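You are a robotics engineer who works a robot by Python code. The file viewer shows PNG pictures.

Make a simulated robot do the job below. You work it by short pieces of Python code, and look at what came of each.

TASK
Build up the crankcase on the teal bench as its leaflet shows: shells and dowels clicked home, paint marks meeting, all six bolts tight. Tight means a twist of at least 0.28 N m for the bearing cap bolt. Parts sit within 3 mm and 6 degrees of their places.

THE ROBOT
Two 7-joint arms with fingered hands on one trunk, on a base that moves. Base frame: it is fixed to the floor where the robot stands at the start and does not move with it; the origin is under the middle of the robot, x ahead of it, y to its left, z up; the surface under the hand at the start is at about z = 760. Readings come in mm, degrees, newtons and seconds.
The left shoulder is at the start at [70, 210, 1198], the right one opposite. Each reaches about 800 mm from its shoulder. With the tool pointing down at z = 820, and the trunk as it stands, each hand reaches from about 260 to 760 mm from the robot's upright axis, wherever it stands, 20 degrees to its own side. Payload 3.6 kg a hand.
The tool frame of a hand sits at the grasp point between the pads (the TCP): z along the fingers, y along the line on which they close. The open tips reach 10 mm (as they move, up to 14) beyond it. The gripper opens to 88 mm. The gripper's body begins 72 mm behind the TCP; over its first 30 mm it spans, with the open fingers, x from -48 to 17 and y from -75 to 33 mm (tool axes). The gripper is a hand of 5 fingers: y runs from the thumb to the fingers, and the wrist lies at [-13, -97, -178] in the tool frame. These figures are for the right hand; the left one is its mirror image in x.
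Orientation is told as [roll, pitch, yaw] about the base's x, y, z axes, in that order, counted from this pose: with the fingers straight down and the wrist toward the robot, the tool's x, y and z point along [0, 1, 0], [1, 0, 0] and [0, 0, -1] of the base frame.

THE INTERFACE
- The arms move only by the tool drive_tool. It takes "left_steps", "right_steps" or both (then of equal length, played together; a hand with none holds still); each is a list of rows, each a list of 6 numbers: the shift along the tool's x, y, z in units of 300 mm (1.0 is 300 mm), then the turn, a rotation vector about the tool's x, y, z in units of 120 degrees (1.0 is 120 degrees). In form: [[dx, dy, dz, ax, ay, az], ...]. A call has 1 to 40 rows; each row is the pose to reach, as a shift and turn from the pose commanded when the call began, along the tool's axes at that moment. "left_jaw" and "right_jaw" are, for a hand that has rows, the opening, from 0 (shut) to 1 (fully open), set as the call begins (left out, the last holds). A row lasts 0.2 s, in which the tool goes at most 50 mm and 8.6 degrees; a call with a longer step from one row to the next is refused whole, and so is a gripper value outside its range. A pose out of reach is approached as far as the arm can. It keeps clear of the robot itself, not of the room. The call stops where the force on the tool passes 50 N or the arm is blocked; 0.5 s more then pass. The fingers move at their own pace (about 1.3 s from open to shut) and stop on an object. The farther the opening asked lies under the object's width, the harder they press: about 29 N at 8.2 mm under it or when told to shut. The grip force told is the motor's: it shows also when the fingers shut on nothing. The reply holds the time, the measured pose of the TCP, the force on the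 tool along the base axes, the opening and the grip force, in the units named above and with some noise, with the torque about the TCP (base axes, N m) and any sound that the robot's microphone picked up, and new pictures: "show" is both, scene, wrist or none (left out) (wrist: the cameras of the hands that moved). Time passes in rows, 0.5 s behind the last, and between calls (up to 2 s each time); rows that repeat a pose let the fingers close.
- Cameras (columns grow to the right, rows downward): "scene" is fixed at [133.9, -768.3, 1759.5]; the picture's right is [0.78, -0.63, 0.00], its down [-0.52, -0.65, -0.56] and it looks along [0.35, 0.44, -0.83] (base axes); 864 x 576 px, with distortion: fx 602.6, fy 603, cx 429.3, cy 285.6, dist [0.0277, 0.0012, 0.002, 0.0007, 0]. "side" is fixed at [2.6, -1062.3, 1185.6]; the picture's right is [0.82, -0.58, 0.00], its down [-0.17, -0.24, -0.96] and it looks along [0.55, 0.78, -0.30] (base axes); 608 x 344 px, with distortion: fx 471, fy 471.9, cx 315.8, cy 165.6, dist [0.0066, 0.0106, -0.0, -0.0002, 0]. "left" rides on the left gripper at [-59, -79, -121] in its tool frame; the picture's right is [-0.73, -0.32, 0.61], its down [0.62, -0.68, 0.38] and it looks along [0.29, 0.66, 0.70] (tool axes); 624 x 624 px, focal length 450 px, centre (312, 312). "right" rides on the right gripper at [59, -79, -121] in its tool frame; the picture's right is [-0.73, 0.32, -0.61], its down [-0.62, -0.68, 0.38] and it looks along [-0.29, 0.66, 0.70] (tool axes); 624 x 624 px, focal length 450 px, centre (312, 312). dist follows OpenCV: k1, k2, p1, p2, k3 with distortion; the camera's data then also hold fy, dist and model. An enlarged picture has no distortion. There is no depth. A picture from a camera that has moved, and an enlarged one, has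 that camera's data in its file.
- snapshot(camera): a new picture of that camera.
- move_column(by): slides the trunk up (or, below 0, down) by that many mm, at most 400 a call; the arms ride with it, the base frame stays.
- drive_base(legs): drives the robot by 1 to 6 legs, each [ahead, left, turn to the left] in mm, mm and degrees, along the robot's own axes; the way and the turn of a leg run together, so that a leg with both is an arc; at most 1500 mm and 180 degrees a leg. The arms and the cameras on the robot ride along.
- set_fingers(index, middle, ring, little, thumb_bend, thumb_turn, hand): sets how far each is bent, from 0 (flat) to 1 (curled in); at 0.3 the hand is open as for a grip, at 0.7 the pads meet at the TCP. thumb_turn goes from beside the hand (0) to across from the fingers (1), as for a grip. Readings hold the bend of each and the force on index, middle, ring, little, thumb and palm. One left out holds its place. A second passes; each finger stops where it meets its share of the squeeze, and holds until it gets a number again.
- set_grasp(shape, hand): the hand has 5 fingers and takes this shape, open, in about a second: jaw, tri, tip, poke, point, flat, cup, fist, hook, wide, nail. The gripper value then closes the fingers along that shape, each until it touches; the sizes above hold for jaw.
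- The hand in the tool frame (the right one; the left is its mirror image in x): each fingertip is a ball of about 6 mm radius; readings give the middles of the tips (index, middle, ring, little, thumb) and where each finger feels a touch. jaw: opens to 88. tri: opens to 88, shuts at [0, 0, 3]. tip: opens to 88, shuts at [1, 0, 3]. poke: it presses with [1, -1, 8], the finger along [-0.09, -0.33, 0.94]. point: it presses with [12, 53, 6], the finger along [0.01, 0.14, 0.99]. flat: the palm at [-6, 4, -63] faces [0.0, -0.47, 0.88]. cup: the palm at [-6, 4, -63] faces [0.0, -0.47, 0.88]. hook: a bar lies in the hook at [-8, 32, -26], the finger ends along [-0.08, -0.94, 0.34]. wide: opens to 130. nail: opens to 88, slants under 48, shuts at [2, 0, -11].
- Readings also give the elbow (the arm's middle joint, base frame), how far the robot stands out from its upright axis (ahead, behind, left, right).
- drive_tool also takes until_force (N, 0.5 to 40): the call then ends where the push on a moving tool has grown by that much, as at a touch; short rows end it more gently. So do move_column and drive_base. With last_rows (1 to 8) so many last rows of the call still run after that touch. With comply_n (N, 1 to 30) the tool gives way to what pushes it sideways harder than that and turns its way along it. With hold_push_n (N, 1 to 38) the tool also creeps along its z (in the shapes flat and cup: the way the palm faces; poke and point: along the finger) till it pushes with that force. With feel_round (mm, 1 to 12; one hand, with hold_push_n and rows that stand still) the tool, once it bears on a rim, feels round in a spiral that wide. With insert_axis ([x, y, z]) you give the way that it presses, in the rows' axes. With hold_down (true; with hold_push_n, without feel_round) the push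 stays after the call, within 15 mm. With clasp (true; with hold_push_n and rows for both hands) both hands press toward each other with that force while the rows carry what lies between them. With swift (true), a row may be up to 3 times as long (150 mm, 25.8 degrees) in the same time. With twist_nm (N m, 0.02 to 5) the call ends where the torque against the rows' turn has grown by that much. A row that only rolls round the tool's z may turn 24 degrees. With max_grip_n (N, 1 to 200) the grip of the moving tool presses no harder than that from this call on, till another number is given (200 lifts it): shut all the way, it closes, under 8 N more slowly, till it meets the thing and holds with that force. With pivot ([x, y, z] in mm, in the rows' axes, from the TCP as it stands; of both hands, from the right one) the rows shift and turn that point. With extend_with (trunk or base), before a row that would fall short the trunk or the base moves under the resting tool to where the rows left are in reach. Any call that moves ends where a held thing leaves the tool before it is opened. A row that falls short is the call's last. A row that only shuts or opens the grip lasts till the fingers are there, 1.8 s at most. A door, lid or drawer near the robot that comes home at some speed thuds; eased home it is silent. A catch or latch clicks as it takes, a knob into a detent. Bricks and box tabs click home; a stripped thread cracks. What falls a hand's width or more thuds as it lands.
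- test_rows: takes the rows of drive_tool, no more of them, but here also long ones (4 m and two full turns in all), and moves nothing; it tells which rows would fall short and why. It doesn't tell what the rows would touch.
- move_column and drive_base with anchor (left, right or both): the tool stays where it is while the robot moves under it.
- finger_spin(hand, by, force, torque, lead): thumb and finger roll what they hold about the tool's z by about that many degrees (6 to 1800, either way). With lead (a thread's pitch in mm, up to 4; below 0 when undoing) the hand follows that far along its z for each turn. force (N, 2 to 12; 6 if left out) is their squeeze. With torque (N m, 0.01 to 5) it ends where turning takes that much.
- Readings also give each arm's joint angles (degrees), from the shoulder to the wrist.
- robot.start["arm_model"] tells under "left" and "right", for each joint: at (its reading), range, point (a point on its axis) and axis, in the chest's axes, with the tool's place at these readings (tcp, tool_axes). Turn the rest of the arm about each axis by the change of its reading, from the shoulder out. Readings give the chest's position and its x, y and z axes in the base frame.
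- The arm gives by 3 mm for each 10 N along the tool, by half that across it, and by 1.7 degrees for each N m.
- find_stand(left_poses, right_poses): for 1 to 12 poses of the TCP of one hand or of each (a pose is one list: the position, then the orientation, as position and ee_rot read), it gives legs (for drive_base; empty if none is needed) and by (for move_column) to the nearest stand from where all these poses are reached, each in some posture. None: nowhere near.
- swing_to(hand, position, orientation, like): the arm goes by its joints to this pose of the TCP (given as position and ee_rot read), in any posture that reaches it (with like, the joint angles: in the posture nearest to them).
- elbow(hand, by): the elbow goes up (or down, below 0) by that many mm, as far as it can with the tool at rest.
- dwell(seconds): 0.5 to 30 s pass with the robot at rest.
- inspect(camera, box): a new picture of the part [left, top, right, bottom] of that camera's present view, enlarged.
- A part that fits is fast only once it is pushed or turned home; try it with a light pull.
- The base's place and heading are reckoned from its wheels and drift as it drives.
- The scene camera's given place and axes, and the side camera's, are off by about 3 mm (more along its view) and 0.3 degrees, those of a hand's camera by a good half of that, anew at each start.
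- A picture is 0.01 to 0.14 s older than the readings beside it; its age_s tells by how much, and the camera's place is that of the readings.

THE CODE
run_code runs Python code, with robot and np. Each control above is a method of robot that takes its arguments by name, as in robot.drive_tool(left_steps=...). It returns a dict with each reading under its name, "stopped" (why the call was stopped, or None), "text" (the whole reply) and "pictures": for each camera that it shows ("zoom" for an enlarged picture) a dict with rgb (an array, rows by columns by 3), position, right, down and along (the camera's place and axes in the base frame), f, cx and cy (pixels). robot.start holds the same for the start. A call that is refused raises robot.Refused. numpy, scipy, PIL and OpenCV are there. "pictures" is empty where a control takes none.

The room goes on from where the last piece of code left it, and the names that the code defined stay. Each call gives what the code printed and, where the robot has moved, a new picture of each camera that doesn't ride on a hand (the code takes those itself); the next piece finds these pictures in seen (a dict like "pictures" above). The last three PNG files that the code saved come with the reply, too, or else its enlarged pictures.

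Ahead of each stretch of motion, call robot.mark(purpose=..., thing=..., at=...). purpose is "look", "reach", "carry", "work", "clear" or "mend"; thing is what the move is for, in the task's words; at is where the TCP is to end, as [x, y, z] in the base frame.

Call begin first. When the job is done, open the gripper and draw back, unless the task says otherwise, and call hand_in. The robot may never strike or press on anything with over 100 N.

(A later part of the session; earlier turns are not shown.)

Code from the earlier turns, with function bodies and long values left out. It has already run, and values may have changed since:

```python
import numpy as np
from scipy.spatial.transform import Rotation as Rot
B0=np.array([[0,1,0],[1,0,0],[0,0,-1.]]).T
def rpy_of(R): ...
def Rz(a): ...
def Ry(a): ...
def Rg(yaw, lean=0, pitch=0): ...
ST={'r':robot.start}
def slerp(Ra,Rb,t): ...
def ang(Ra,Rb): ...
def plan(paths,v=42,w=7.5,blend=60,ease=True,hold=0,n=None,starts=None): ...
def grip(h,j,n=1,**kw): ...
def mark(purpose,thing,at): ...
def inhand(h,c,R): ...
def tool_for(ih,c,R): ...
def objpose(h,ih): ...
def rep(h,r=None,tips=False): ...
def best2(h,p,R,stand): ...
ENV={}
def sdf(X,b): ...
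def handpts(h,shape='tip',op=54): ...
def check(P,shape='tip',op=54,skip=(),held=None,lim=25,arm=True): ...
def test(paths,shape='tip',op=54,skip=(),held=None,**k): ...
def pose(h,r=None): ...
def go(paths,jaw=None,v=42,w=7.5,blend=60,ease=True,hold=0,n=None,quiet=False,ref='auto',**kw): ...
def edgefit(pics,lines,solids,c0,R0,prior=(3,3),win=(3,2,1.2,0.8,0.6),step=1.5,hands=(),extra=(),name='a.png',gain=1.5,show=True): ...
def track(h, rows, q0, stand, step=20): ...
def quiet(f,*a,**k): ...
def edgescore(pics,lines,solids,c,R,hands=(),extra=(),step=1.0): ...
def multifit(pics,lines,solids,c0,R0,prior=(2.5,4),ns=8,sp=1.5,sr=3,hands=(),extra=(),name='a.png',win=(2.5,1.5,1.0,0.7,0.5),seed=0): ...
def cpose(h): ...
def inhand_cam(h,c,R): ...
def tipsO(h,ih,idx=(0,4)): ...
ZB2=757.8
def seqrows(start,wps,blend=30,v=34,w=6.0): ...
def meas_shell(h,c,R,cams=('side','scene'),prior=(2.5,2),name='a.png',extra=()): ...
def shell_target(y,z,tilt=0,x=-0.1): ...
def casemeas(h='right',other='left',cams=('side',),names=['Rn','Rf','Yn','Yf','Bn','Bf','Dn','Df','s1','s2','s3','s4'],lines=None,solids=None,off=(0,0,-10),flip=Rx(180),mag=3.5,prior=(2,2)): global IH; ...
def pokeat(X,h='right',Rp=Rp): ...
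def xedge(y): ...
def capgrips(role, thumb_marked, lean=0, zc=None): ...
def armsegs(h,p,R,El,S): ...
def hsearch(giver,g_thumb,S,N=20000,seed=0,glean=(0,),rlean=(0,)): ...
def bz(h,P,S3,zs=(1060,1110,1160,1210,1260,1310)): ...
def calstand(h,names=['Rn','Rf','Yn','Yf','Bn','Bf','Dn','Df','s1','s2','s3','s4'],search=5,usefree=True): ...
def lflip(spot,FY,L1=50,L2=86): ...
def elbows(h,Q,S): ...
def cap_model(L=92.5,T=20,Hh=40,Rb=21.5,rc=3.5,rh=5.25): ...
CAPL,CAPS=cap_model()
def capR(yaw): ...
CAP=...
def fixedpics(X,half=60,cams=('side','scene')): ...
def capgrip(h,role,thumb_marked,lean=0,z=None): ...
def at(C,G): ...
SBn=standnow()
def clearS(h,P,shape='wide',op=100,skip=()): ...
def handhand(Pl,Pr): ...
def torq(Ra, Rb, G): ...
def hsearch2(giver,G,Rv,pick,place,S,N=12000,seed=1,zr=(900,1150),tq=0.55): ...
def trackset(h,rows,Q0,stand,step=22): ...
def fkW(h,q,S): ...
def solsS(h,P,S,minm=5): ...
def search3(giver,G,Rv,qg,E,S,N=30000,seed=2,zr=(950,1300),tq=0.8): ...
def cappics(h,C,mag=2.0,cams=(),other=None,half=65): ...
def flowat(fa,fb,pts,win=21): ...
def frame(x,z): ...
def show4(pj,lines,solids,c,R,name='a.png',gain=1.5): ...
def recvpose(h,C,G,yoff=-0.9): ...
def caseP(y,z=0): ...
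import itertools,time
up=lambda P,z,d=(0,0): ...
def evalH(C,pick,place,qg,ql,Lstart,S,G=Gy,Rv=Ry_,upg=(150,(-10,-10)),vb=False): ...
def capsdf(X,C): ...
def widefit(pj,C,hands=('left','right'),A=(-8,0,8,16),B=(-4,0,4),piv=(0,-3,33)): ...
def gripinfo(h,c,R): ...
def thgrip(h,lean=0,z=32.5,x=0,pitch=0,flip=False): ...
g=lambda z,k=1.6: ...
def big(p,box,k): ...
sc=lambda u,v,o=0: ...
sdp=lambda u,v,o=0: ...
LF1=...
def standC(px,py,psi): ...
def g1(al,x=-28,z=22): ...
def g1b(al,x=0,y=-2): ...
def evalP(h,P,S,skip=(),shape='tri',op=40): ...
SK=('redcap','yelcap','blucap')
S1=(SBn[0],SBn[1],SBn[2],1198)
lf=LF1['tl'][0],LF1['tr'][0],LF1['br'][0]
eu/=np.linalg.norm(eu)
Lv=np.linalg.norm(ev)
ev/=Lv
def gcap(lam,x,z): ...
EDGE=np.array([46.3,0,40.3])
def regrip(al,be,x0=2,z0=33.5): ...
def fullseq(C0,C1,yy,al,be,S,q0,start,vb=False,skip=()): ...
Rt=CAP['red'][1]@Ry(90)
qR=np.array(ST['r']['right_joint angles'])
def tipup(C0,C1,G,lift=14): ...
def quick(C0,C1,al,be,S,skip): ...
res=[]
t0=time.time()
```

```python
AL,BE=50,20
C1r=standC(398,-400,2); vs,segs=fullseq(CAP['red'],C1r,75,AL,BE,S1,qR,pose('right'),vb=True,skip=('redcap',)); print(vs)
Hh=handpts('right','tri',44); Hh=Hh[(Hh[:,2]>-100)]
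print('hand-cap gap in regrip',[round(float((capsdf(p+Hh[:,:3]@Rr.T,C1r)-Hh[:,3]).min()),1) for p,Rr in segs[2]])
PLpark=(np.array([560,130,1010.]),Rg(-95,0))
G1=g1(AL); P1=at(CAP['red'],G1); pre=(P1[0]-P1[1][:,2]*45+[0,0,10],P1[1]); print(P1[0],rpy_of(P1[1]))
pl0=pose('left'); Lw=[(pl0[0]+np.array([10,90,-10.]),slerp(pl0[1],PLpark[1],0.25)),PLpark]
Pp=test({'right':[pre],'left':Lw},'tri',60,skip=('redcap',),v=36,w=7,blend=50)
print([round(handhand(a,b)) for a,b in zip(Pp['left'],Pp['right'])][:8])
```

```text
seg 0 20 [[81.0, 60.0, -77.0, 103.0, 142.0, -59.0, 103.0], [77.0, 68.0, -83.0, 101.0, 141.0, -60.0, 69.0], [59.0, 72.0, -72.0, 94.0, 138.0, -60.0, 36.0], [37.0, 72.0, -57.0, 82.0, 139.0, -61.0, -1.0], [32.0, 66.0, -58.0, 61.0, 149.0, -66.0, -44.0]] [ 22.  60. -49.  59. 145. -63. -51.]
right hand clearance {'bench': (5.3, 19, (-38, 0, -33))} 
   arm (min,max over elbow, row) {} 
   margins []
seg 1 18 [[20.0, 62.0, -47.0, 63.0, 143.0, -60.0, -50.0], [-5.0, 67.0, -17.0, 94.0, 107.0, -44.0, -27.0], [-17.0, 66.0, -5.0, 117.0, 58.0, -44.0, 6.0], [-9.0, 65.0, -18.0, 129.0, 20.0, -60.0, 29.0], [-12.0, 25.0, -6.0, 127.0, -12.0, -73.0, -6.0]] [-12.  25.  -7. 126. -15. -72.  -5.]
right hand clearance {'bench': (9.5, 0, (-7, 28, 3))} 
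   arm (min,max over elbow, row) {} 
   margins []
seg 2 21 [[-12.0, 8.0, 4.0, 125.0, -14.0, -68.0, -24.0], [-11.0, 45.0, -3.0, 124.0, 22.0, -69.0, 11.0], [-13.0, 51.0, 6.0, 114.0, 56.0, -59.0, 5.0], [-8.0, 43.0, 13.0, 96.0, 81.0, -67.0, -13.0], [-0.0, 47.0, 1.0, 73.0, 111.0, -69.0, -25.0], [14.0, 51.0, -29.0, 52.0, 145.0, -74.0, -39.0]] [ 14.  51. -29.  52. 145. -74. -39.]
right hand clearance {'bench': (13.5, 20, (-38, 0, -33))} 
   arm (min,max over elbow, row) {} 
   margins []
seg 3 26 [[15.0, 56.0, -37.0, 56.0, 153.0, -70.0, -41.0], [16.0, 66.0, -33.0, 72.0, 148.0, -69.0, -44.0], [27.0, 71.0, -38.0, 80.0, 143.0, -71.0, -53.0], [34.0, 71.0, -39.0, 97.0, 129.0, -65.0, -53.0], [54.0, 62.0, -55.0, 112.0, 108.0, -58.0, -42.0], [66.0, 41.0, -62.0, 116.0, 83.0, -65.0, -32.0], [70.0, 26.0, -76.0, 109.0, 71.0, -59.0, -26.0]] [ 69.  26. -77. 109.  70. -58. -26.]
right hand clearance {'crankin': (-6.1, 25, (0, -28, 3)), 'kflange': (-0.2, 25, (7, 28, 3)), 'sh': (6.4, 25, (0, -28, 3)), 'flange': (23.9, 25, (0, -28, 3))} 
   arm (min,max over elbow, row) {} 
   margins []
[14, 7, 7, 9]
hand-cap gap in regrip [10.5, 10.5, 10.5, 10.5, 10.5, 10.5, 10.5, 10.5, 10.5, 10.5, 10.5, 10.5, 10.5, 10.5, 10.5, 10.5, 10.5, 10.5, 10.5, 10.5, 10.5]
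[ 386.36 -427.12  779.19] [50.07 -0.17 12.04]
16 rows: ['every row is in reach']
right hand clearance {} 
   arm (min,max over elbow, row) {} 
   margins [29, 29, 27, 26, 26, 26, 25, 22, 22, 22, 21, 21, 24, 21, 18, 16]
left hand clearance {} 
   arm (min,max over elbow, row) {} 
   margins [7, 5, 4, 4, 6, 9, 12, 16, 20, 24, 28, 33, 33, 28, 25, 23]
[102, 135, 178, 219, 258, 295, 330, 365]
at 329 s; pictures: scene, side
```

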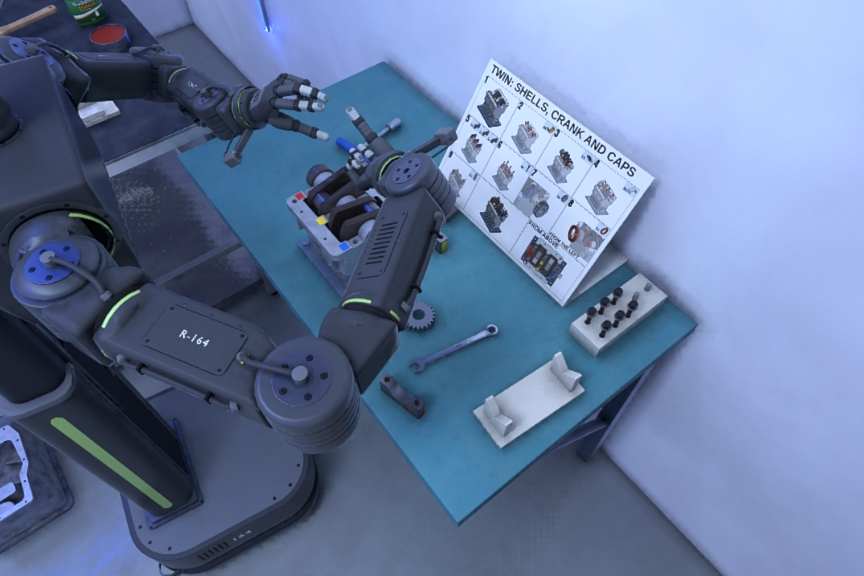

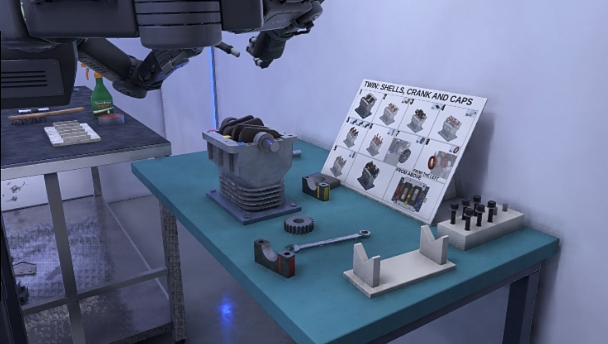

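```python
def g1(al,x=-29,z=20.5):
    R=Rz(90)@B0@Ry(-(180-al)); return np.array([x,0,z])-R@np.array([0,0,5.]),R
AL=46; G1=g1(AL); P1=at(CAP['red'],G1); pre=(P1[0]-P1[1][:,2]*45+[0,0,10],P1[1])
Lw=[(pl0[0]+np.array([55,75,-20.]),slerp(pl0[1],PLpark[1],0.25)),PLpark]
def tested(paths,**k):
    P,rows=plan(paths,**k); r=robot.test_rows(**rows); tx=[l for l in r['text'].split('\n') if 'fingertips at' not in l]; print(len(list(P.values())[0]),'rows',tx); return tx==['every row is in reach']
paths={'right':[pre],'left':Lw}
if tested(paths,v=36,w=7,blend=50):
    mark('reach','red bearing cap',pre[0])
    r=go(paths,jaw={'right':44/88,'left':36/88},v=36,w=7,blend=50,max_grip_n=200); rep('right',tips=True)
    C=CAP['red']; pj=cappics('right',C,mag=1.8,cams=('scene','side'),half=70)
    c,R=multifit(pj,CAPL,CAPS,*C,hands=('right',),name='a.png',ns=3,prior=(2,2,0.5,0.3,0.3,2))
    cr,Rr=quiet(edgefit,[pj[0]],CAPL,CAPS,c,R,prior=(2,2,0.7,0.1,0.1,0.3),win=(2,1.5,1,0.7,0.5),hands=('right',),show=False); print('hand cam only',cr-c,ang(R,Rr))
```

```text
17 rows ['every row is in reach']
t=334.3 right p=[ 393.73 -462.09  823.35] rpy=[45.76 -0.1  11.84] F=[ 0.5  0.4 -0.2] T=[ 0.02 -0.02  0.01] w=43.7 g=0.0 ff=[0.1, 0.1, 0.0, 0.0, 0.0, 0.1] q=[36.8, 70.1, -68.4, 64.3, 154.7, -59.8, -52.9] cz=1199.3
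   err [ 0.55 -2.5   1.18] 0.37 meas-cmd [ 0.78 -3.39  1.6 ] 0.51 rows 17
t=334.3 left p=[ 562.43  129.24 1009.35] rpy=[  0.29   0.26 -95.05] F=[-0.5  0.4  0.1] T=[0.   0.   0.01] w=36.1 g=0.0 ff=[0.0, 0.0, 0.0, 0.0, 0.0, 0.1] q=[116.7, 55.3, -128.8, 96.6, -41.1, 52.8, 111.9] cz=1199.3
   err [ 2.43 -0.76 -0.65] 0.39 meas-cmd [ 3.3  -1.   -0.88] 0.53 rows 17
t=334.3 right p=[ 393.73 -462.09  823.35] rpy=[45.76 -0.1  11.84] F=[ 0.5  0.4 -0.2] T=[ 0.02 -0.02  0.01] w=43.7 g=0.0 ff=[0.1, 0.1, 0.0, 0.0, 0.0, 0.1] q=[36.8, 70.1, -68.4, 64.3, 154.7, -59.8, -52.9] cz=1199.3
  tips [[6.9, 27.7, 3.8], [-6.8, 28.2, 2.8], [-20.8, -6.4, -47.0], [-29.7, -6.5, -51.8], [-0.6, -29.5, 1.4]] bend [0.5, 0.5, 0.95, 0.96, 0.5, 1.0]
scores [np.float64(0.84), np.float64(0.84), np.float64(0.84)]
   0.841 [ 379.81 -395.93  797.86] [179.92  -0.14 102.03]
   0.841 [ 379.8  -395.91  797.87] [179.92  -0.11 102.01]
   0.841 [ 379.81 -395.91  797.86] [179.93  -0.12 102.01]
edgefit [ 379.81 -395.92  797.86] [179.93  -0.13 102.02] d [ 0.    0.01 -0.   -0.01  0.   -0.01] n [177, 303, 234] med 0.1
hand cam only [-0.64  0.28  1.71] 0.04843207961241139
at 334 s; pictures: scene, side, a.png
```

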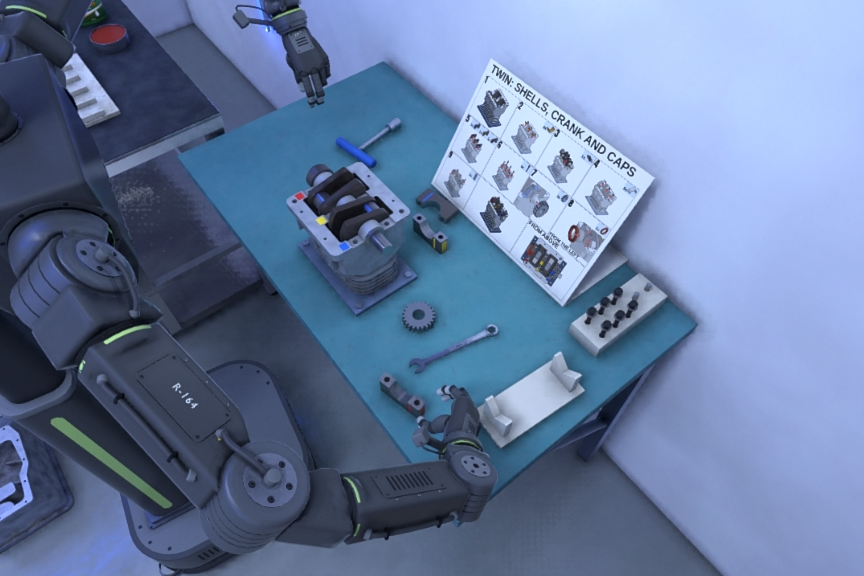

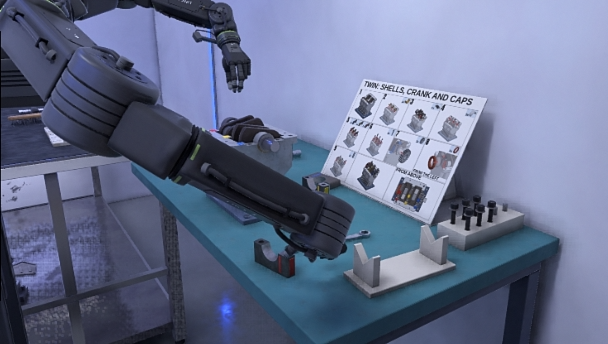

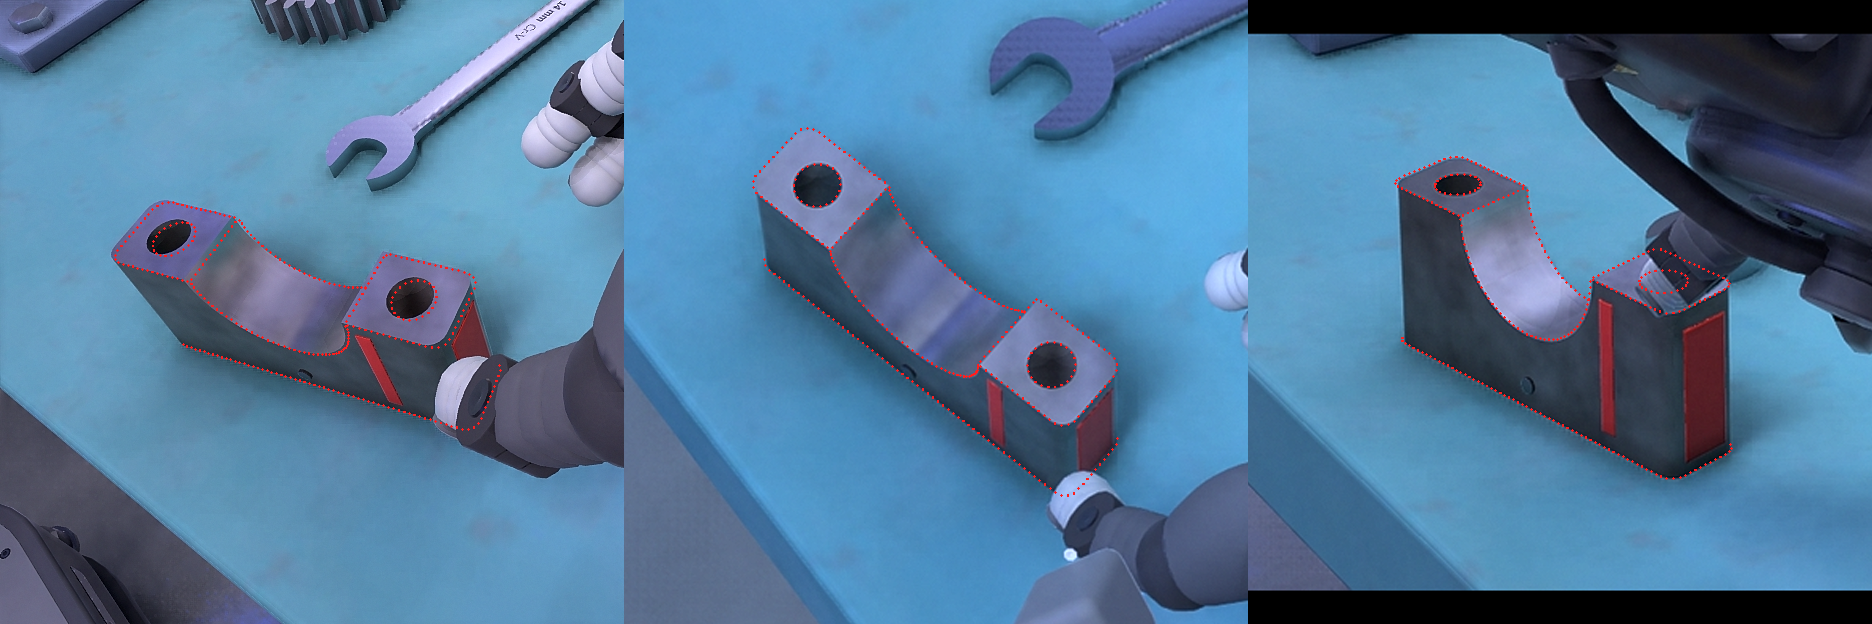

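```python
Cr=(cr,Rr); T=recvpose('right',Cr,G1,yoff=-0.5); mark('reach','red bearing cap',T[0])
r=go({'right':[T]},v=20,ref='meas')
pj=cappics('right',Cr,mag=1.8,cams=('scene','side'),half=70)
cr,Rr=edgefit([pj[0]],CAPL,CAPS,*Cr,prior=(2,2,1,0.1,0.1,0.3),win=(2,1.5,1,0.7,0.5),hands=('right',),name='a.png'); print(tipsO('right',inhand_cam('right',cr,Rr),(0,1,4)))
tp_=tipsO('right',inhand_cam('right',cr,Rr),(0,1,4)); ymid=((tp_[0,1]+tp_[1,1])/2+tp_[2,1])/2
if abs(ymid)<2 and abs(tp_[2,0]+29)<4 and abs(tp_[2,2]-19)<4:
    r=grip('right',0.05); print(r.get('right_touch'))
    pj=cappics('right',Cr,mag=1.8,cams=('scene','side'),half=70)
    cr,Rr=edgefit([pj[0]],CAPL,CAPS,cr,Rr,prior=(2,2,1,0.3,0.3,2),win=(2,1.5,1,0.7,0.5),hands=('right',),name='a.png'); IH=gripinfo('right',cr,Rr)
    c,R=edgefit(pj[1:],CAPL,CAPS,*CAP['red'],prior=(2,2,0.5,0.3,0.3,2),win=(2,1.5,1,0.7,0.5),hands=('right',),name='b.png')
```

```text
t=335.8 right p=[ 385.73 -426.1   782.32] rpy=[46.13 -0.34 11.88] F=[ 0.2 -1.1  0.7] T=[-0.02  0.   -0.01] w=43.7 g=0.1 ff=[0.0, 0.0, 0.0, 0.0, 0.0, 0.0] q=[23.5, 65.8, -55.5, 67.2, 149.0, -55.2, -52.9] cz=1197.7
   err [-0.68  0.54  0.33] 0.36 meas-cmd [-0.3  -1.7   1.33] 0.74 rows 5
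edgefit [ 378.46 -396.04  799.13] [179.91  -0.11 102.05] d [-0.71 -0.4  -0.45 -0.01 -0.   -0.01] n [277] med 0.08
[[-24.26  28.26  14.6 ]
 [-34.51  28.74  23.74]
 [-30.87 -28.96  18.56]]
t=337.4 right p=[ 385.65 -426.11  782.32] rpy=[46.13 -0.29 11.88] F=[0.1 0.3 0.4] T=[0.   0.04 0.06] w=10.5 g=24.6 ff=[13.9, 12.7, 0.0, 0.0, 26.5, 0.0] q=[23.6, 65.8, -55.6, 67.2, 149.0, -55.2, -52.8] cz=1197.7
  tips [[8.3, 11.0, 3.9], [-6.7, 11.9, 2.7], [-21.4, -6.6, -51.7], [-29.7, -6.4, -56.2], [-1.0, -13.6, 2.4]] bend [0.64, 0.65, 0.99, 1.0, 0.61, 1.0]
[[8.8, 8.3, 4.0], [-7.0, 9.8, 3.2], None, None, [0.0, -10.7, 1.9]]
edgefit [ 377.38 -396.74  799.28] [179.65  -0.03 105.8 ] d [-1.08 -0.7   0.15 -0.02 -0.27  3.75] n [281] med 0.08
right tips [[-23.4, 11.0, 14.0], [-34.7, 11.1, 23.9], [-82.6, -10.8, -3.4], [-29.2, -14.0, 19.6]] 
    touch [[-22.8, 8.4, 13.7], [-34.4, 9.0, 24.5], None, None, [-29.1, -11.1, 18.5]] [13.9, 12.7, 0.0, 0.0, 26.5, 0.0] 
    ih [34.02 -1.7  10.42] [  4.13 -45.81  -5.85]
edgefit [ 378.68 -396.42  797.97] [179.69   0.05 105.7 ] d [-0.98 -0.4  -0.04 -0.08 -0.16  3.66] n [273, 41] med 0.09
at 337 s; pictures: scene, side, a.png, b.png
```

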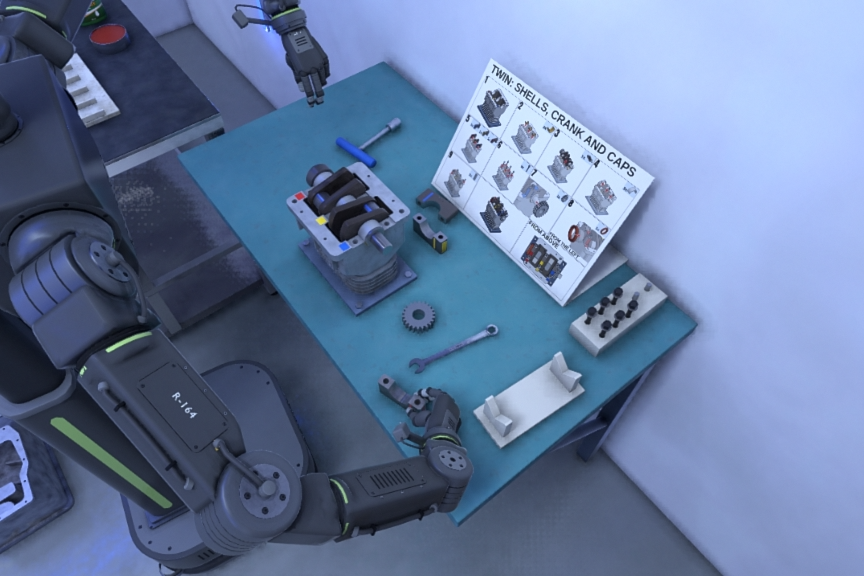

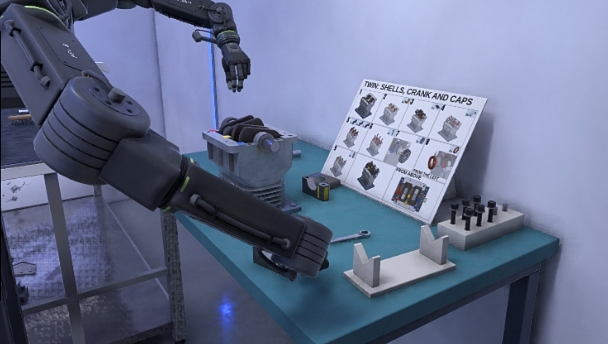

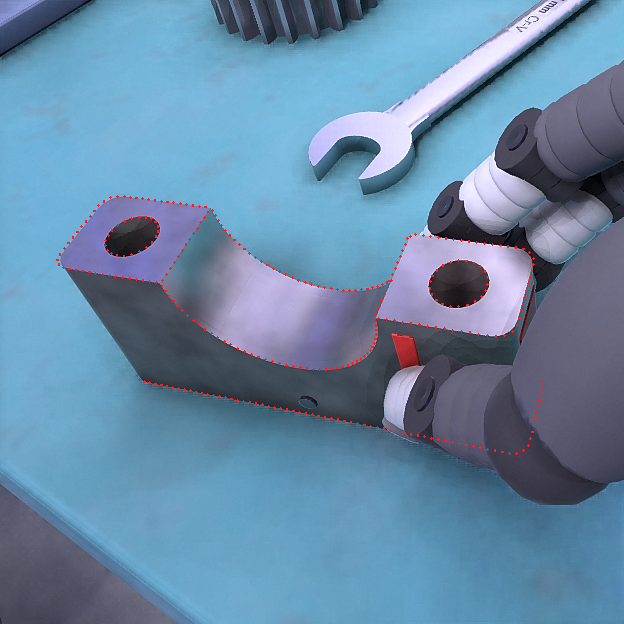

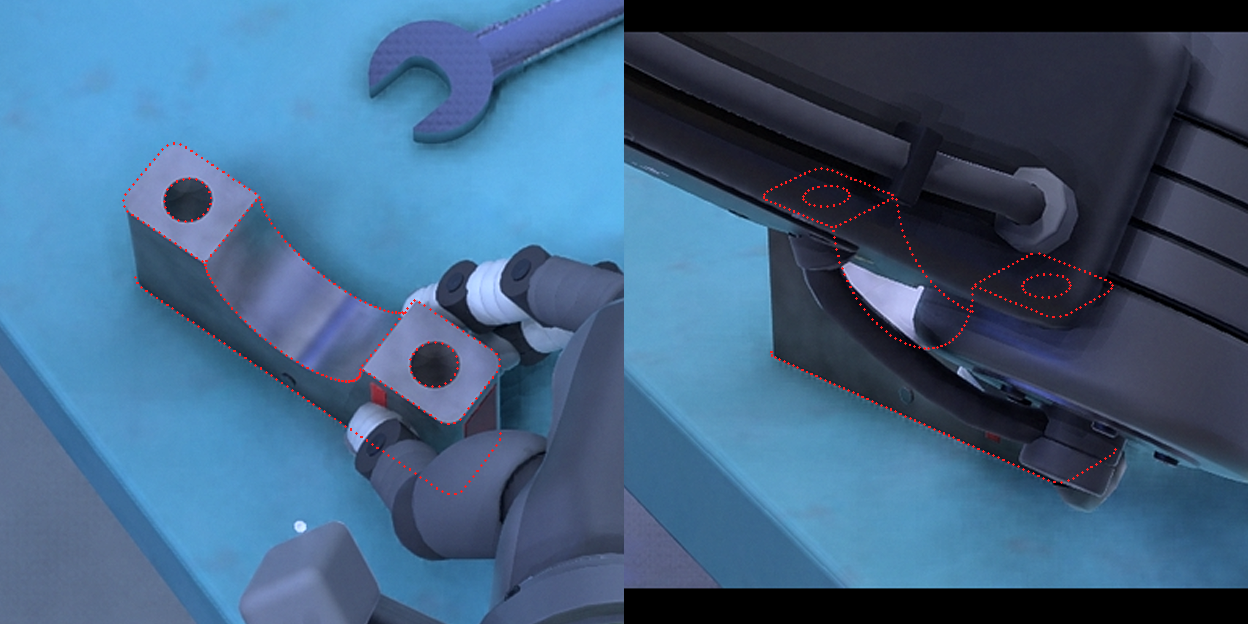

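```python
C0=(cr,Rr); off=np.array([-1.3,-0.3,1.3]); C1=(C1r[0]+off,C1r[1])
ihp=inhand('right',*C0)
wp=[tool_for(ihp,*C) for C in tipup(C0,C1,None,lift=10)]
if tested({'right':wp},v=30,w=6,blend=10):
    mark('carry','red bearing cap',wp[-1][0])
    r=go({'right':wp},v=30,w=6,blend=10,ref='meas'); rep('right',tips=True)
    C=objpose('right',IH); pj=cappics('right',C,mag=1.6,cams=('scene','side'),half=70)
    cr,Rr=widefit([pj[0]],C,hands=('right',),A=(0,),B=(-6,0,6),piv=(-29,0,20)); IH=gripinfo('right',cr,Rr)
    c,R=multifit(pj,CAPL,CAPS,cr,Rr,hands=('right',),name='b.png',ns=4,prior=(3,2))
    print('axis',R[:,0],'corners above bench',[round(float((c+R@[46.3,y,z])[2]-ZB2),1) for y in(-10,10) for z in(0,40.3)])
```

```text
18 rows ['every row is in reach']
t=341.7 right p=[ 396.7  -396.28  840.6 ] rpy=[-43.61  -4.3    2.08] F=[0.6 0.3 0.1] T=[-0.03 -0.06  0.03] w=10.2 g=23.6 ff=[16.0, 11.5, 0.0, 0.0, 26.4, 0.1] q=[5.7, 57.8, -44.1, 126.8, -15.8, -80.6, 36.4] cz=1198.4
   err [0.72 0.82 0.67] 0.33 meas-cmd [0.69 0.21 1.68] 0.25 rows 18
t=341.7 right p=[ 396.7  -396.28  840.6 ] rpy=[-43.61  -4.3    2.08] F=[0.6 0.3 0.1] T=[-0.03 -0.06  0.03] w=10.2 g=23.6 ff=[16.0, 11.5, 0.0, 0.0, 26.4, 0.1] q=[5.7, 57.8, -44.1, 126.8, -15.8, -80.6, 36.4] cz=1198.4
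  tips [[6.5, 10.9, 3.9], [-4.1, 10.1, 2.7], [-21.3, -4.6, -54.9], [-30.7, -5.4, -59.9], [5.5, -14.3, 1.8]] bend [0.64, 0.67, 1.0, 1.0, 0.61, 0.97]
[(0.35, 0, 0), (0.34, 0, 6), (0.3, 0, -6)]
scores [np.float64(0.37), np.float64(0.35), np.float64(0.34), np.float64(0.28)]
   0.367 [ 392.73 -372.    812.69] [ 42.08  82.83 -36.13]
   0.35 [ 393.14 -373.24  812.53] [ 60.09  83.79 -21.  ]
   0.341 [ 392.54 -372.51  813.24] [ 62.28  83.72 -18.65]
edgefit [ 392.54 -371.78  812.77] [ 42.29  82.83 -35.75] d [-0.2   0.23  0.08  0.03 -0.01  0.17] n [108] med 0.13
right tips [[-18.8, 12.3, 26.4], [-26.5, 10.4, 33.6], [-82.3, 1.2, 8.5], [-21.7, -12.4, 21.5]] 
    touch [[-18.6, 10.7, 25.6], [-26.7, 5.9, 32.3], None, None, [-21.0, -9.6, 21.9]] [16.0, 11.5, 0.0, 0.0, 26.4, 0.1] 
    ih [37.14 -5.38  3.68] [-11.63 -50.73   2.04]
scores [np.float64(0.32), np.float64(0.3), np.float64(0.3), np.float64(0.3)]
   0.317 [ 392.83 -372.59  812.39] [ 49.25  82.67 -30.95]
   0.305 [ 389.02 -372.23  810.31] [ 33.88  79.3  -43.77]
   0.3 [ 395.23 -370.6   811.54] [ 30.18  79.47 -49.85]
edgefit [ 392.79 -372.57  812.51] [ 49.09  82.78 -31.22] d [-0.04  0.02  0.12  0.04  0.11 -0.1 ] n [102, 64, 68] med 0.17
axis [ 0.11 -0.07 -0.99] corners above bench [7.8, 11.1, 9.7, 13.0]
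at 342 s; pictures: scene, side, a.png, b.png
```

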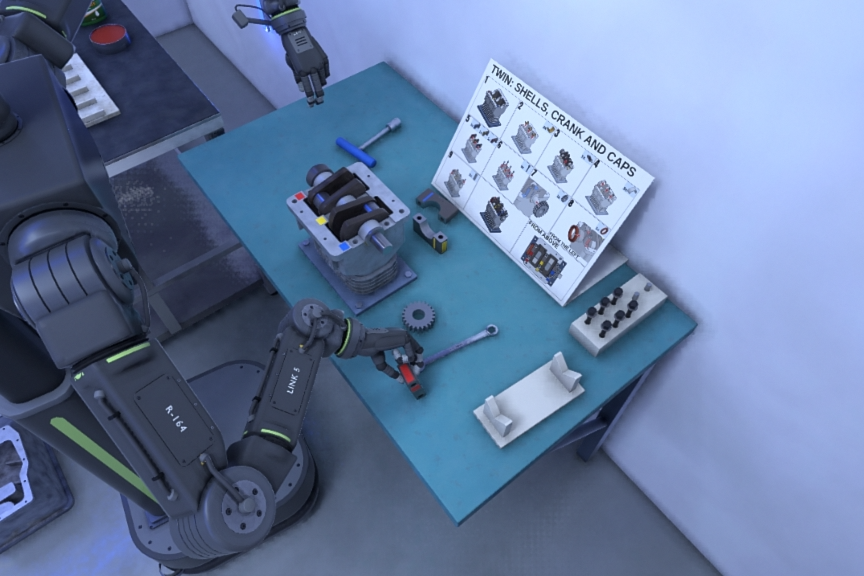

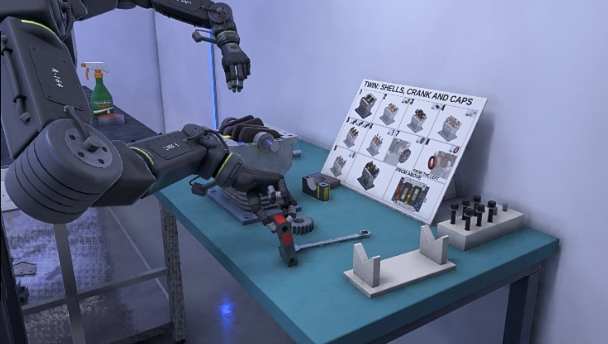

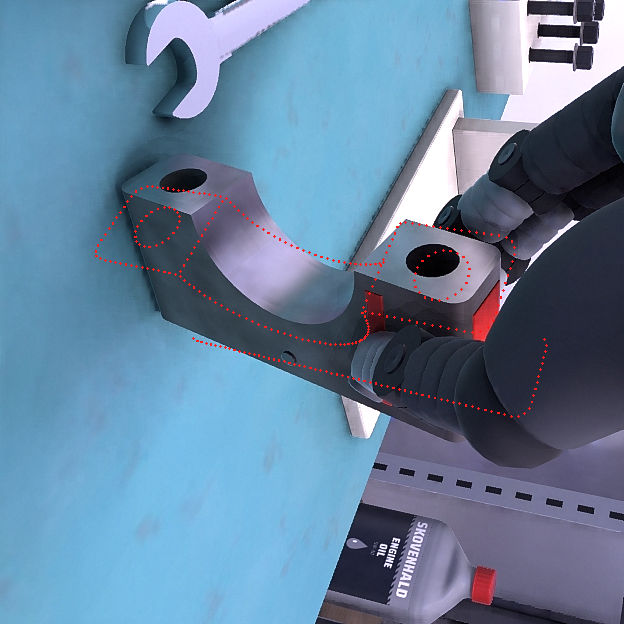

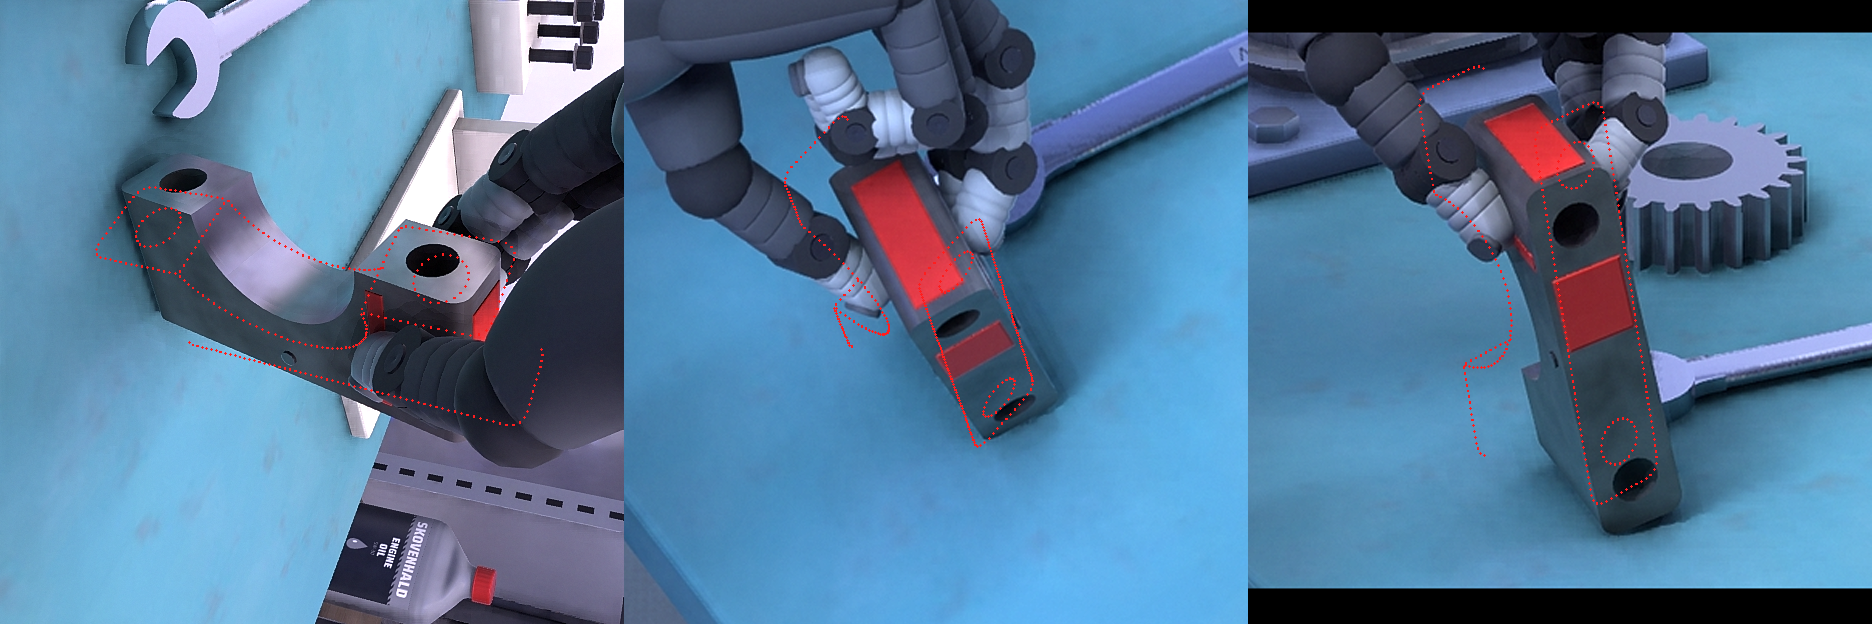

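```python
def globfit(pj,C,hands,piv,N=40,sr=12,sp=3,seed=0,name='a.png',lines=None,solids=None,extra=()):
    lines=lines or CAPL; solids=solids or CAPS; rg=np.random.default_rng(seed); c0,R0=C; pv=c0+R0@np.array(piv,float); best=[]
    for i in range(N):
        Q=Rot.from_rotvec(np.radians(rg.normal(size=3)*sr*(i>0))).as_matrix(); c1=pv+Q@(c0-pv)+rg.normal(size=3)*sp*(i>0)
        try: c2,R2=quiet(edgefit,pj,lines,solids,c1,Q@R0,prior=(8,12),win=(7,4,2,1,0.6),hands=hands,show=False,step=2.5,extra=extra)
        except Exception as e: continue
        best.append((edgescore(pj,lines,solids,c2,R2,hands,extra),c2,R2))
    best.sort(key=lambda t:-t[0]); print([round(float(t[0]),2) for t in best[:6]])
    return multifit(pj,lines,solids,*best[0][1:],hands=hands,name=name,ns=4,prior=(3,4),sp=1,sr=2,extra=extra)
Cg=objpose('right',inhand_cam('right',*C)); pv=C[0]+C[1]@[-29,0,20]; Q=Ry(-10)@Rz(-15); c,R=globfit(pj,(pv+Q@(C[0]-pv),Q@C[1]),('right',),(-29,0,20),N=50,sr=8)
IH=gripinfo('right',c,R); print(R.round(2),'corners above bench',[round(float((c+R@[46.3,y,z])[2]-ZB2),1) for y in(-10,10) for z in(0,40.3)])
print(np.degrees(Rot.from_matrix(C[1].T@R).as_rotvec()))
```

```text
[0.82, 0.82, 0.82, 0.82, 0.82, 0.82]
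scores [np.float64(0.82), np.float64(0.82), np.float64(0.82), np.float64(0.82)]
   0.819 [ 405.91 -376.23  807.56] [101.34  77.67   1.03]
   0.819 [ 405.91 -376.23  807.56] [101.42  77.68   1.11]
   0.819 [ 405.91 -376.23  807.55] [101.42  77.68   1.11]
edgefit [ 405.94 -376.25  807.52] [101.56  77.68   1.21] d [ 0.03 -0.02 -0.03  0.05  0.02 -0.03] n [270, 180, 230] med 0.1
right tips [[-26.4, 10.8, 15.5], [-34.6, 12.6, 22.1], [-89.8, -0.2, -2.8], [-32.1, -13.5, 20.1]] 
    touch [[-26.3, 9.0, 15.4], [-35.3, 8.0, 22.6], None, None, [-31.1, -10.8, 19.5]] [16.0, 11.5, 0.0, 0.0, 26.4, 0.1] 
    ih [37.86  7.42 11.61] [  4.1  -45.97  11.46]
[[ 0.21  0.96 -0.17]
 [ 0.   -0.18 -0.98]
 [-0.98  0.21 -0.04]] corners above bench [2.4, 0.7, 6.6, 4.9]
[12.44  0.69 12.11]
at 342 s; pictures: a.png
```

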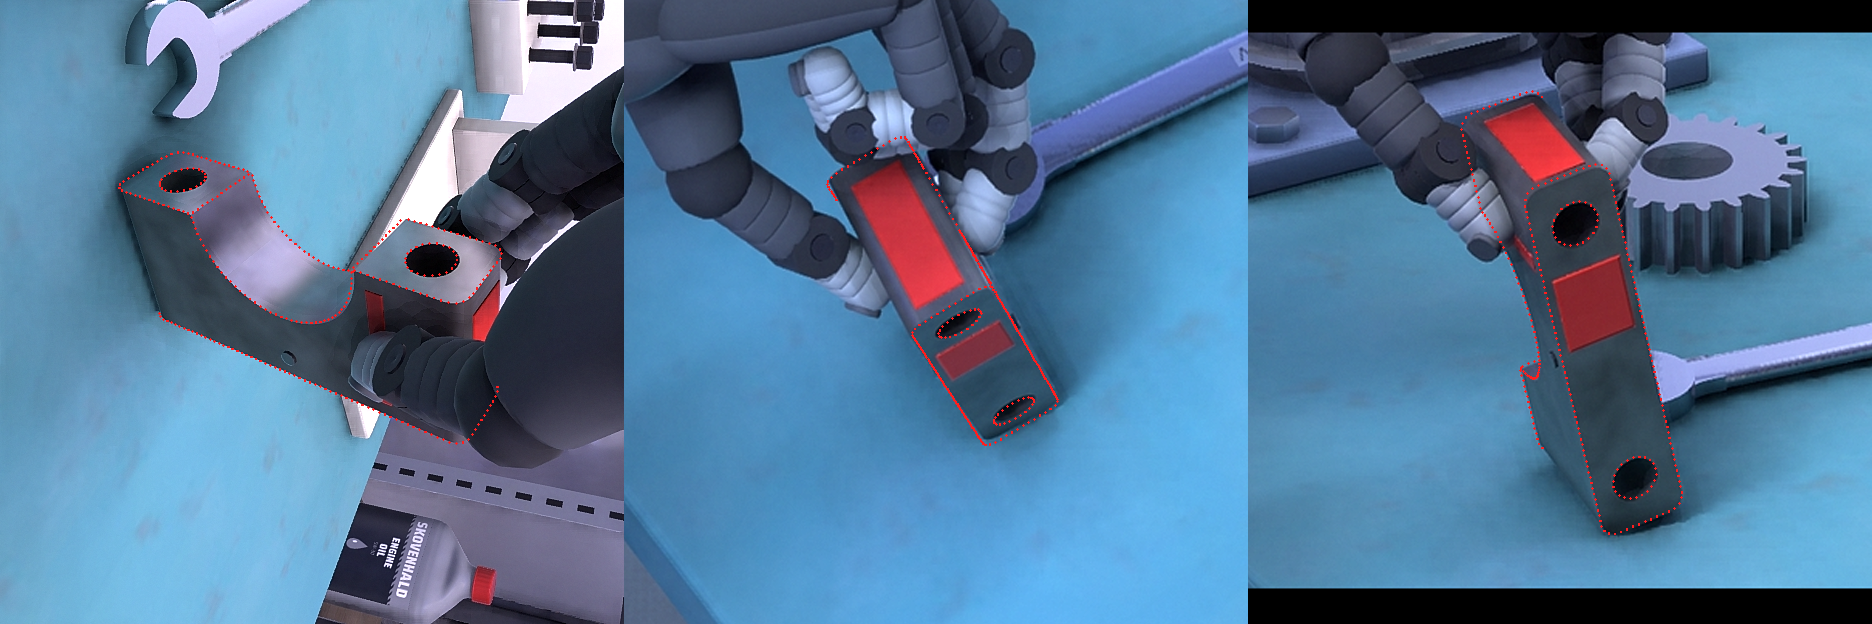

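```python
Cn=(c,R); ih1=inhand('right',c,R); 
ihm=(0.5*(ih1[0]+ihp[0]),slerp(ih1[1],ihp[1],0.5))
corner=c+R@[46.3,-8,40.3]; Rt=standC(0,0,-3)[1]; ct=corner-Rt@[46.3,-8,40.3]; ct[2]=ZB2+46.3
T=tool_for(ihm,ct,Rt); p0,R0=pose('right'); print(T[0]-p0,ang(T[1],R0),rpy_of(T[1]),best2('right',*T,S1)[:2])
if tested({'right':[T]},v=8,w=3):
    mark('carry','red bearing cap',T[0])
    r=go({'right':[T]},v=8,w=3,ref='meas',max_grip_n=12); rep('right',tips=True)
    C=(ct,Rt); pj=cappics('right',C,mag=1.6,cams=('scene','side'),half=70)
    c,R=globfit(pj,C,('right',),(46,0,20),N=16,sr=4,sp=2); IH=gripinfo('right',c,R); print(R.round(2),'corners above bench',[round(float((c+R@[46.3,y,z])[2]-ZB2),1) for y in(-10,10) for z in(0,40.3)])
```

```text
[13.89  3.63 -4.25] 6.465233349153112 [-44.     2.06   3.17] (np.float64(17.894322029463325), array([ -9.95,  -2.99,   5.88, 122.63, -23.05, -63.11, -35.48]))
5 rows ['every row is in reach']
t=343.1 right p=[ 410.7  -393.7   837.25] rpy=[-44.16   2.13   3.02] F=[-0.2 -1.1  2.6] T=[0.01 0.   0.01] w=12.6 g=11.7 ff=[7.1, 5.1, 0.1, 0.0, 12.6, 0.0] q=[1.5, 46.8, -31.8, 123.6, -12.5, -81.3, 17.9] cz=1198.1
   err [ 0.11 -1.05  0.9 ] 0.23 meas-cmd [ 0.46 -0.96  1.75] 0.24 rows 5
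t=343.1 right p=[ 410.7  -393.7   837.25] rpy=[-44.16   2.13   3.02] F=[-0.2 -1.1  2.6] T=[0.01 0.   0.01] w=12.6 g=11.7 ff=[7.1, 5.1, 0.1, 0.0, 12.6, 0.0] q=[1.5, 46.8, -31.8, 123.6, -12.5, -81.3, 17.9] cz=1198.1
  tips [[6.0, 9.1, 3.5], [-6.3, 11.1, 3.0], [-21.3, -4.6, -54.9], [-30.7, -5.4, -59.9], [-0.4, -16.5, 2.8]] bend [0.66, 0.66, 1.0, 1.0, 0.61, 1.0]
[0.77, 0.77, 0.7, 0.67, 0.66, 0.5]
scores [np.float64(0.77), np.float64(0.77), np.float64(0.77), np.float64(0.77)]
   0.774 [ 403.4  -377.21  807.48] [ -90.44   82.75 -177.23]
   0.774 [ 403.4  -377.21  807.48] [ -90.44   82.75 -177.23]
   0.774 [ 403.4  -377.21  807.48] [ -90.43   82.76 -177.23]
edgefit [ 403.4  -377.21  807.48] [ -90.47   82.75 -177.26] d [ 0. -0. -0.  0.  0. -0.] n [267, 252, 192] med 0.14
right tips [[-25.3, 11.8, 15.8], [-34.4, 12.9, 24.3], [-84.7, -7.3, -5.4], [-28.0, -14.2, 19.8]] 
    touch [[-25.8, 10.2, 15.3], [-35.1, 9.2, 25.5], None, None, [-28.7, -10.9, 20.1]] [7.1, 5.1, 0.1, 0.0, 12.6, 0.0] 
    ih [34.14 -4.96  9.8 ] [  5.06 -45.53  -7.38]
[[-0.13  0.99  0.06]
 [-0.01  0.06 -1.  ]
 [-0.99 -0.13 -0.  ]] corners above bench [5.0, 5.0, 2.5, 2.4]
at 343 s; pictures: scene, side, a.png
```

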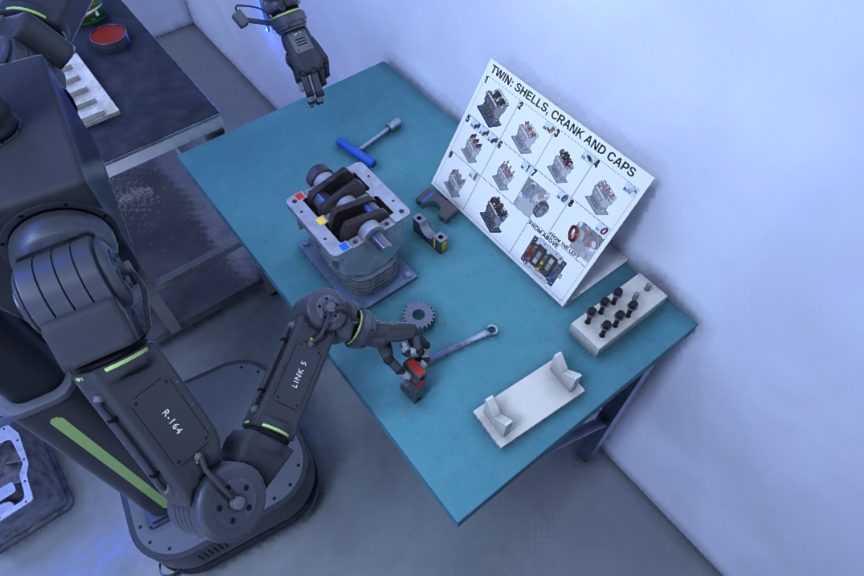

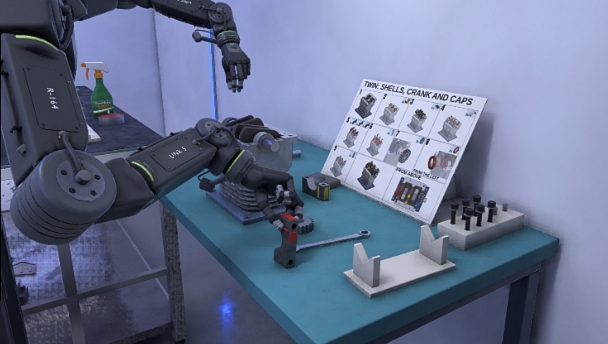

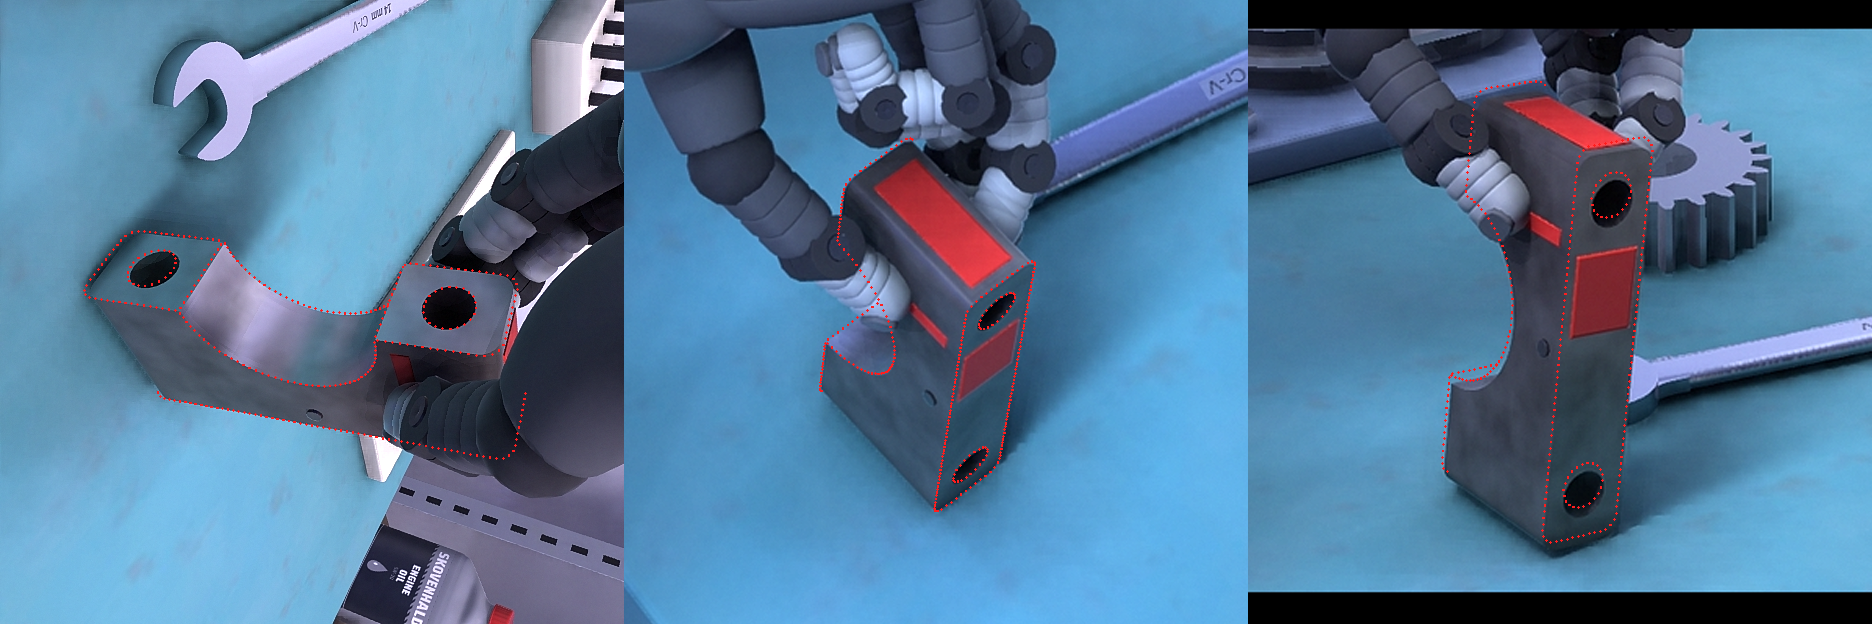

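```python
Cn=(c,R); edge=c+R@[46.3,8,20]; Q=Rot.from_rotvec(np.cross(R[:,0],[0,0,-1.])).as_matrix(); p0,R0=pose('right')
T=(edge+Q@(p0-edge),slerp(R0,Q@R0,0.6)); print(T[0]-p0)
r=go({'right':[T]},v=8,w=3,ref='meas'); rep('right',tips=True)
C=(edge+Q@(c-edge),Q@R); pj=cappics('right',C,mag=1.6,cams=('scene','side'),half=70)
c,R=globfit(pj[1:],(C[0]-[0,0,2.5],C[1]),('right',),(46,0,20),N=12,sr=3,sp=1.5); print(R.round(3),'corners above bench',[round(float((c+R@[46.3,y,z])[2]-ZB2),1) for y in(-10,10) for z in(0,40.3)])
cr,Rr=edgefit([pj[0]],CAPL,CAPS,c,R,prior=(3,1),win=(4,2.5,1.5,1,0.7,0.5),hands=('right',),name='b.png'); IH=gripinfo('right',cr,Rr)
```

```text
[-9.68 -0.46 -0.08]
t=344.4 right p=[ 401.12 -393.17  836.78] rpy=[-43.96  -2.2    2.98] F=[ 0.6 -2.1  1.7] T=[-0.01 -0.04  0.03] w=13.0 g=12.2 ff=[7.7, 4.3, 0.0, 0.1, 12.3, 0.0] q=[-6.2, 44.3, -25.8, 125.6, -18.3, -76.4, 18.3] cz=1198.5
   err [ 0.1  1.  -0.4] 0.22 meas-cmd [0.56 0.07 1.35] 0.26 rows 4
t=344.4 right p=[ 401.12 -393.17  836.78] rpy=[-43.96  -2.2    2.98] F=[ 0.6 -2.1  1.7] T=[-0.01 -0.04  0.03] w=13.0 g=12.2 ff=[7.7, 4.3, 0.0, 0.1, 12.3, 0.0] q=[-6.2, 44.3, -25.8, 125.6, -18.3, -76.4, 18.3] cz=1198.5
  tips [[6.0, 9.1, 3.5], [-6.3, 11.1, 3.0], [-21.3, -4.6, -54.9], [-30.7, -5.4, -59.9], [-1.6, -16.9, 3.0]] bend [0.66, 0.66, 1.0, 1.0, 0.61, 1.0]
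[0.82, 0.82, 0.82, 0.82, 0.82, 0.82]
scores [np.float64(0.82), np.float64(0.82), np.float64(0.74), np.float64(0.61)]
   0.82 [ 398.74 -375.86  803.78] [ -66.78   89.55 -154.26]
   0.82 [ 398.74 -375.86  803.78] [ -66.92   89.55 -154.41]
   0.737 [ 399.77 -374.31  802.36] [ -41.94   87.35 -129.39]
edgefit [ 398.74 -375.86  803.77] [ -66.74   89.55 -154.23] d [ 0.  0. -0. -0. -0.  0.] n [247, 251] med 0.07
[[-0.01  1.    0.04]
 [-0.    0.04 -1.  ]
 [-1.   -0.01  0.  ]] corners above bench [-0.3, -0.1, -0.4, -0.3]
edgefit [ 399.16 -378.08  804.46] [ -57.84   89.4  -145.26] d [ 0.43 -2.23  0.68 -0.14  0.09  0.07] n [280] med 0.08
right tips [[-25.9, 10.7, 14.2], [-34.8, 12.3, 22.8], [-86.3, -6.1, -6.3], [-30.2, -15.5, 19.5]] 
    touch [[-26.1, 8.9, 13.4], [-35.1, 8.4, 23.2], None, None, [-29.9, -11.7, 19.7]] [7.7, 4.3, 0.0, 0.1, 12.3, 0.0] 
    ih [33.86 -2.73 11.96] [  3.23 -46.25  -4.  ]
at 344 s; pictures: scene, side, a.png, b.png
```

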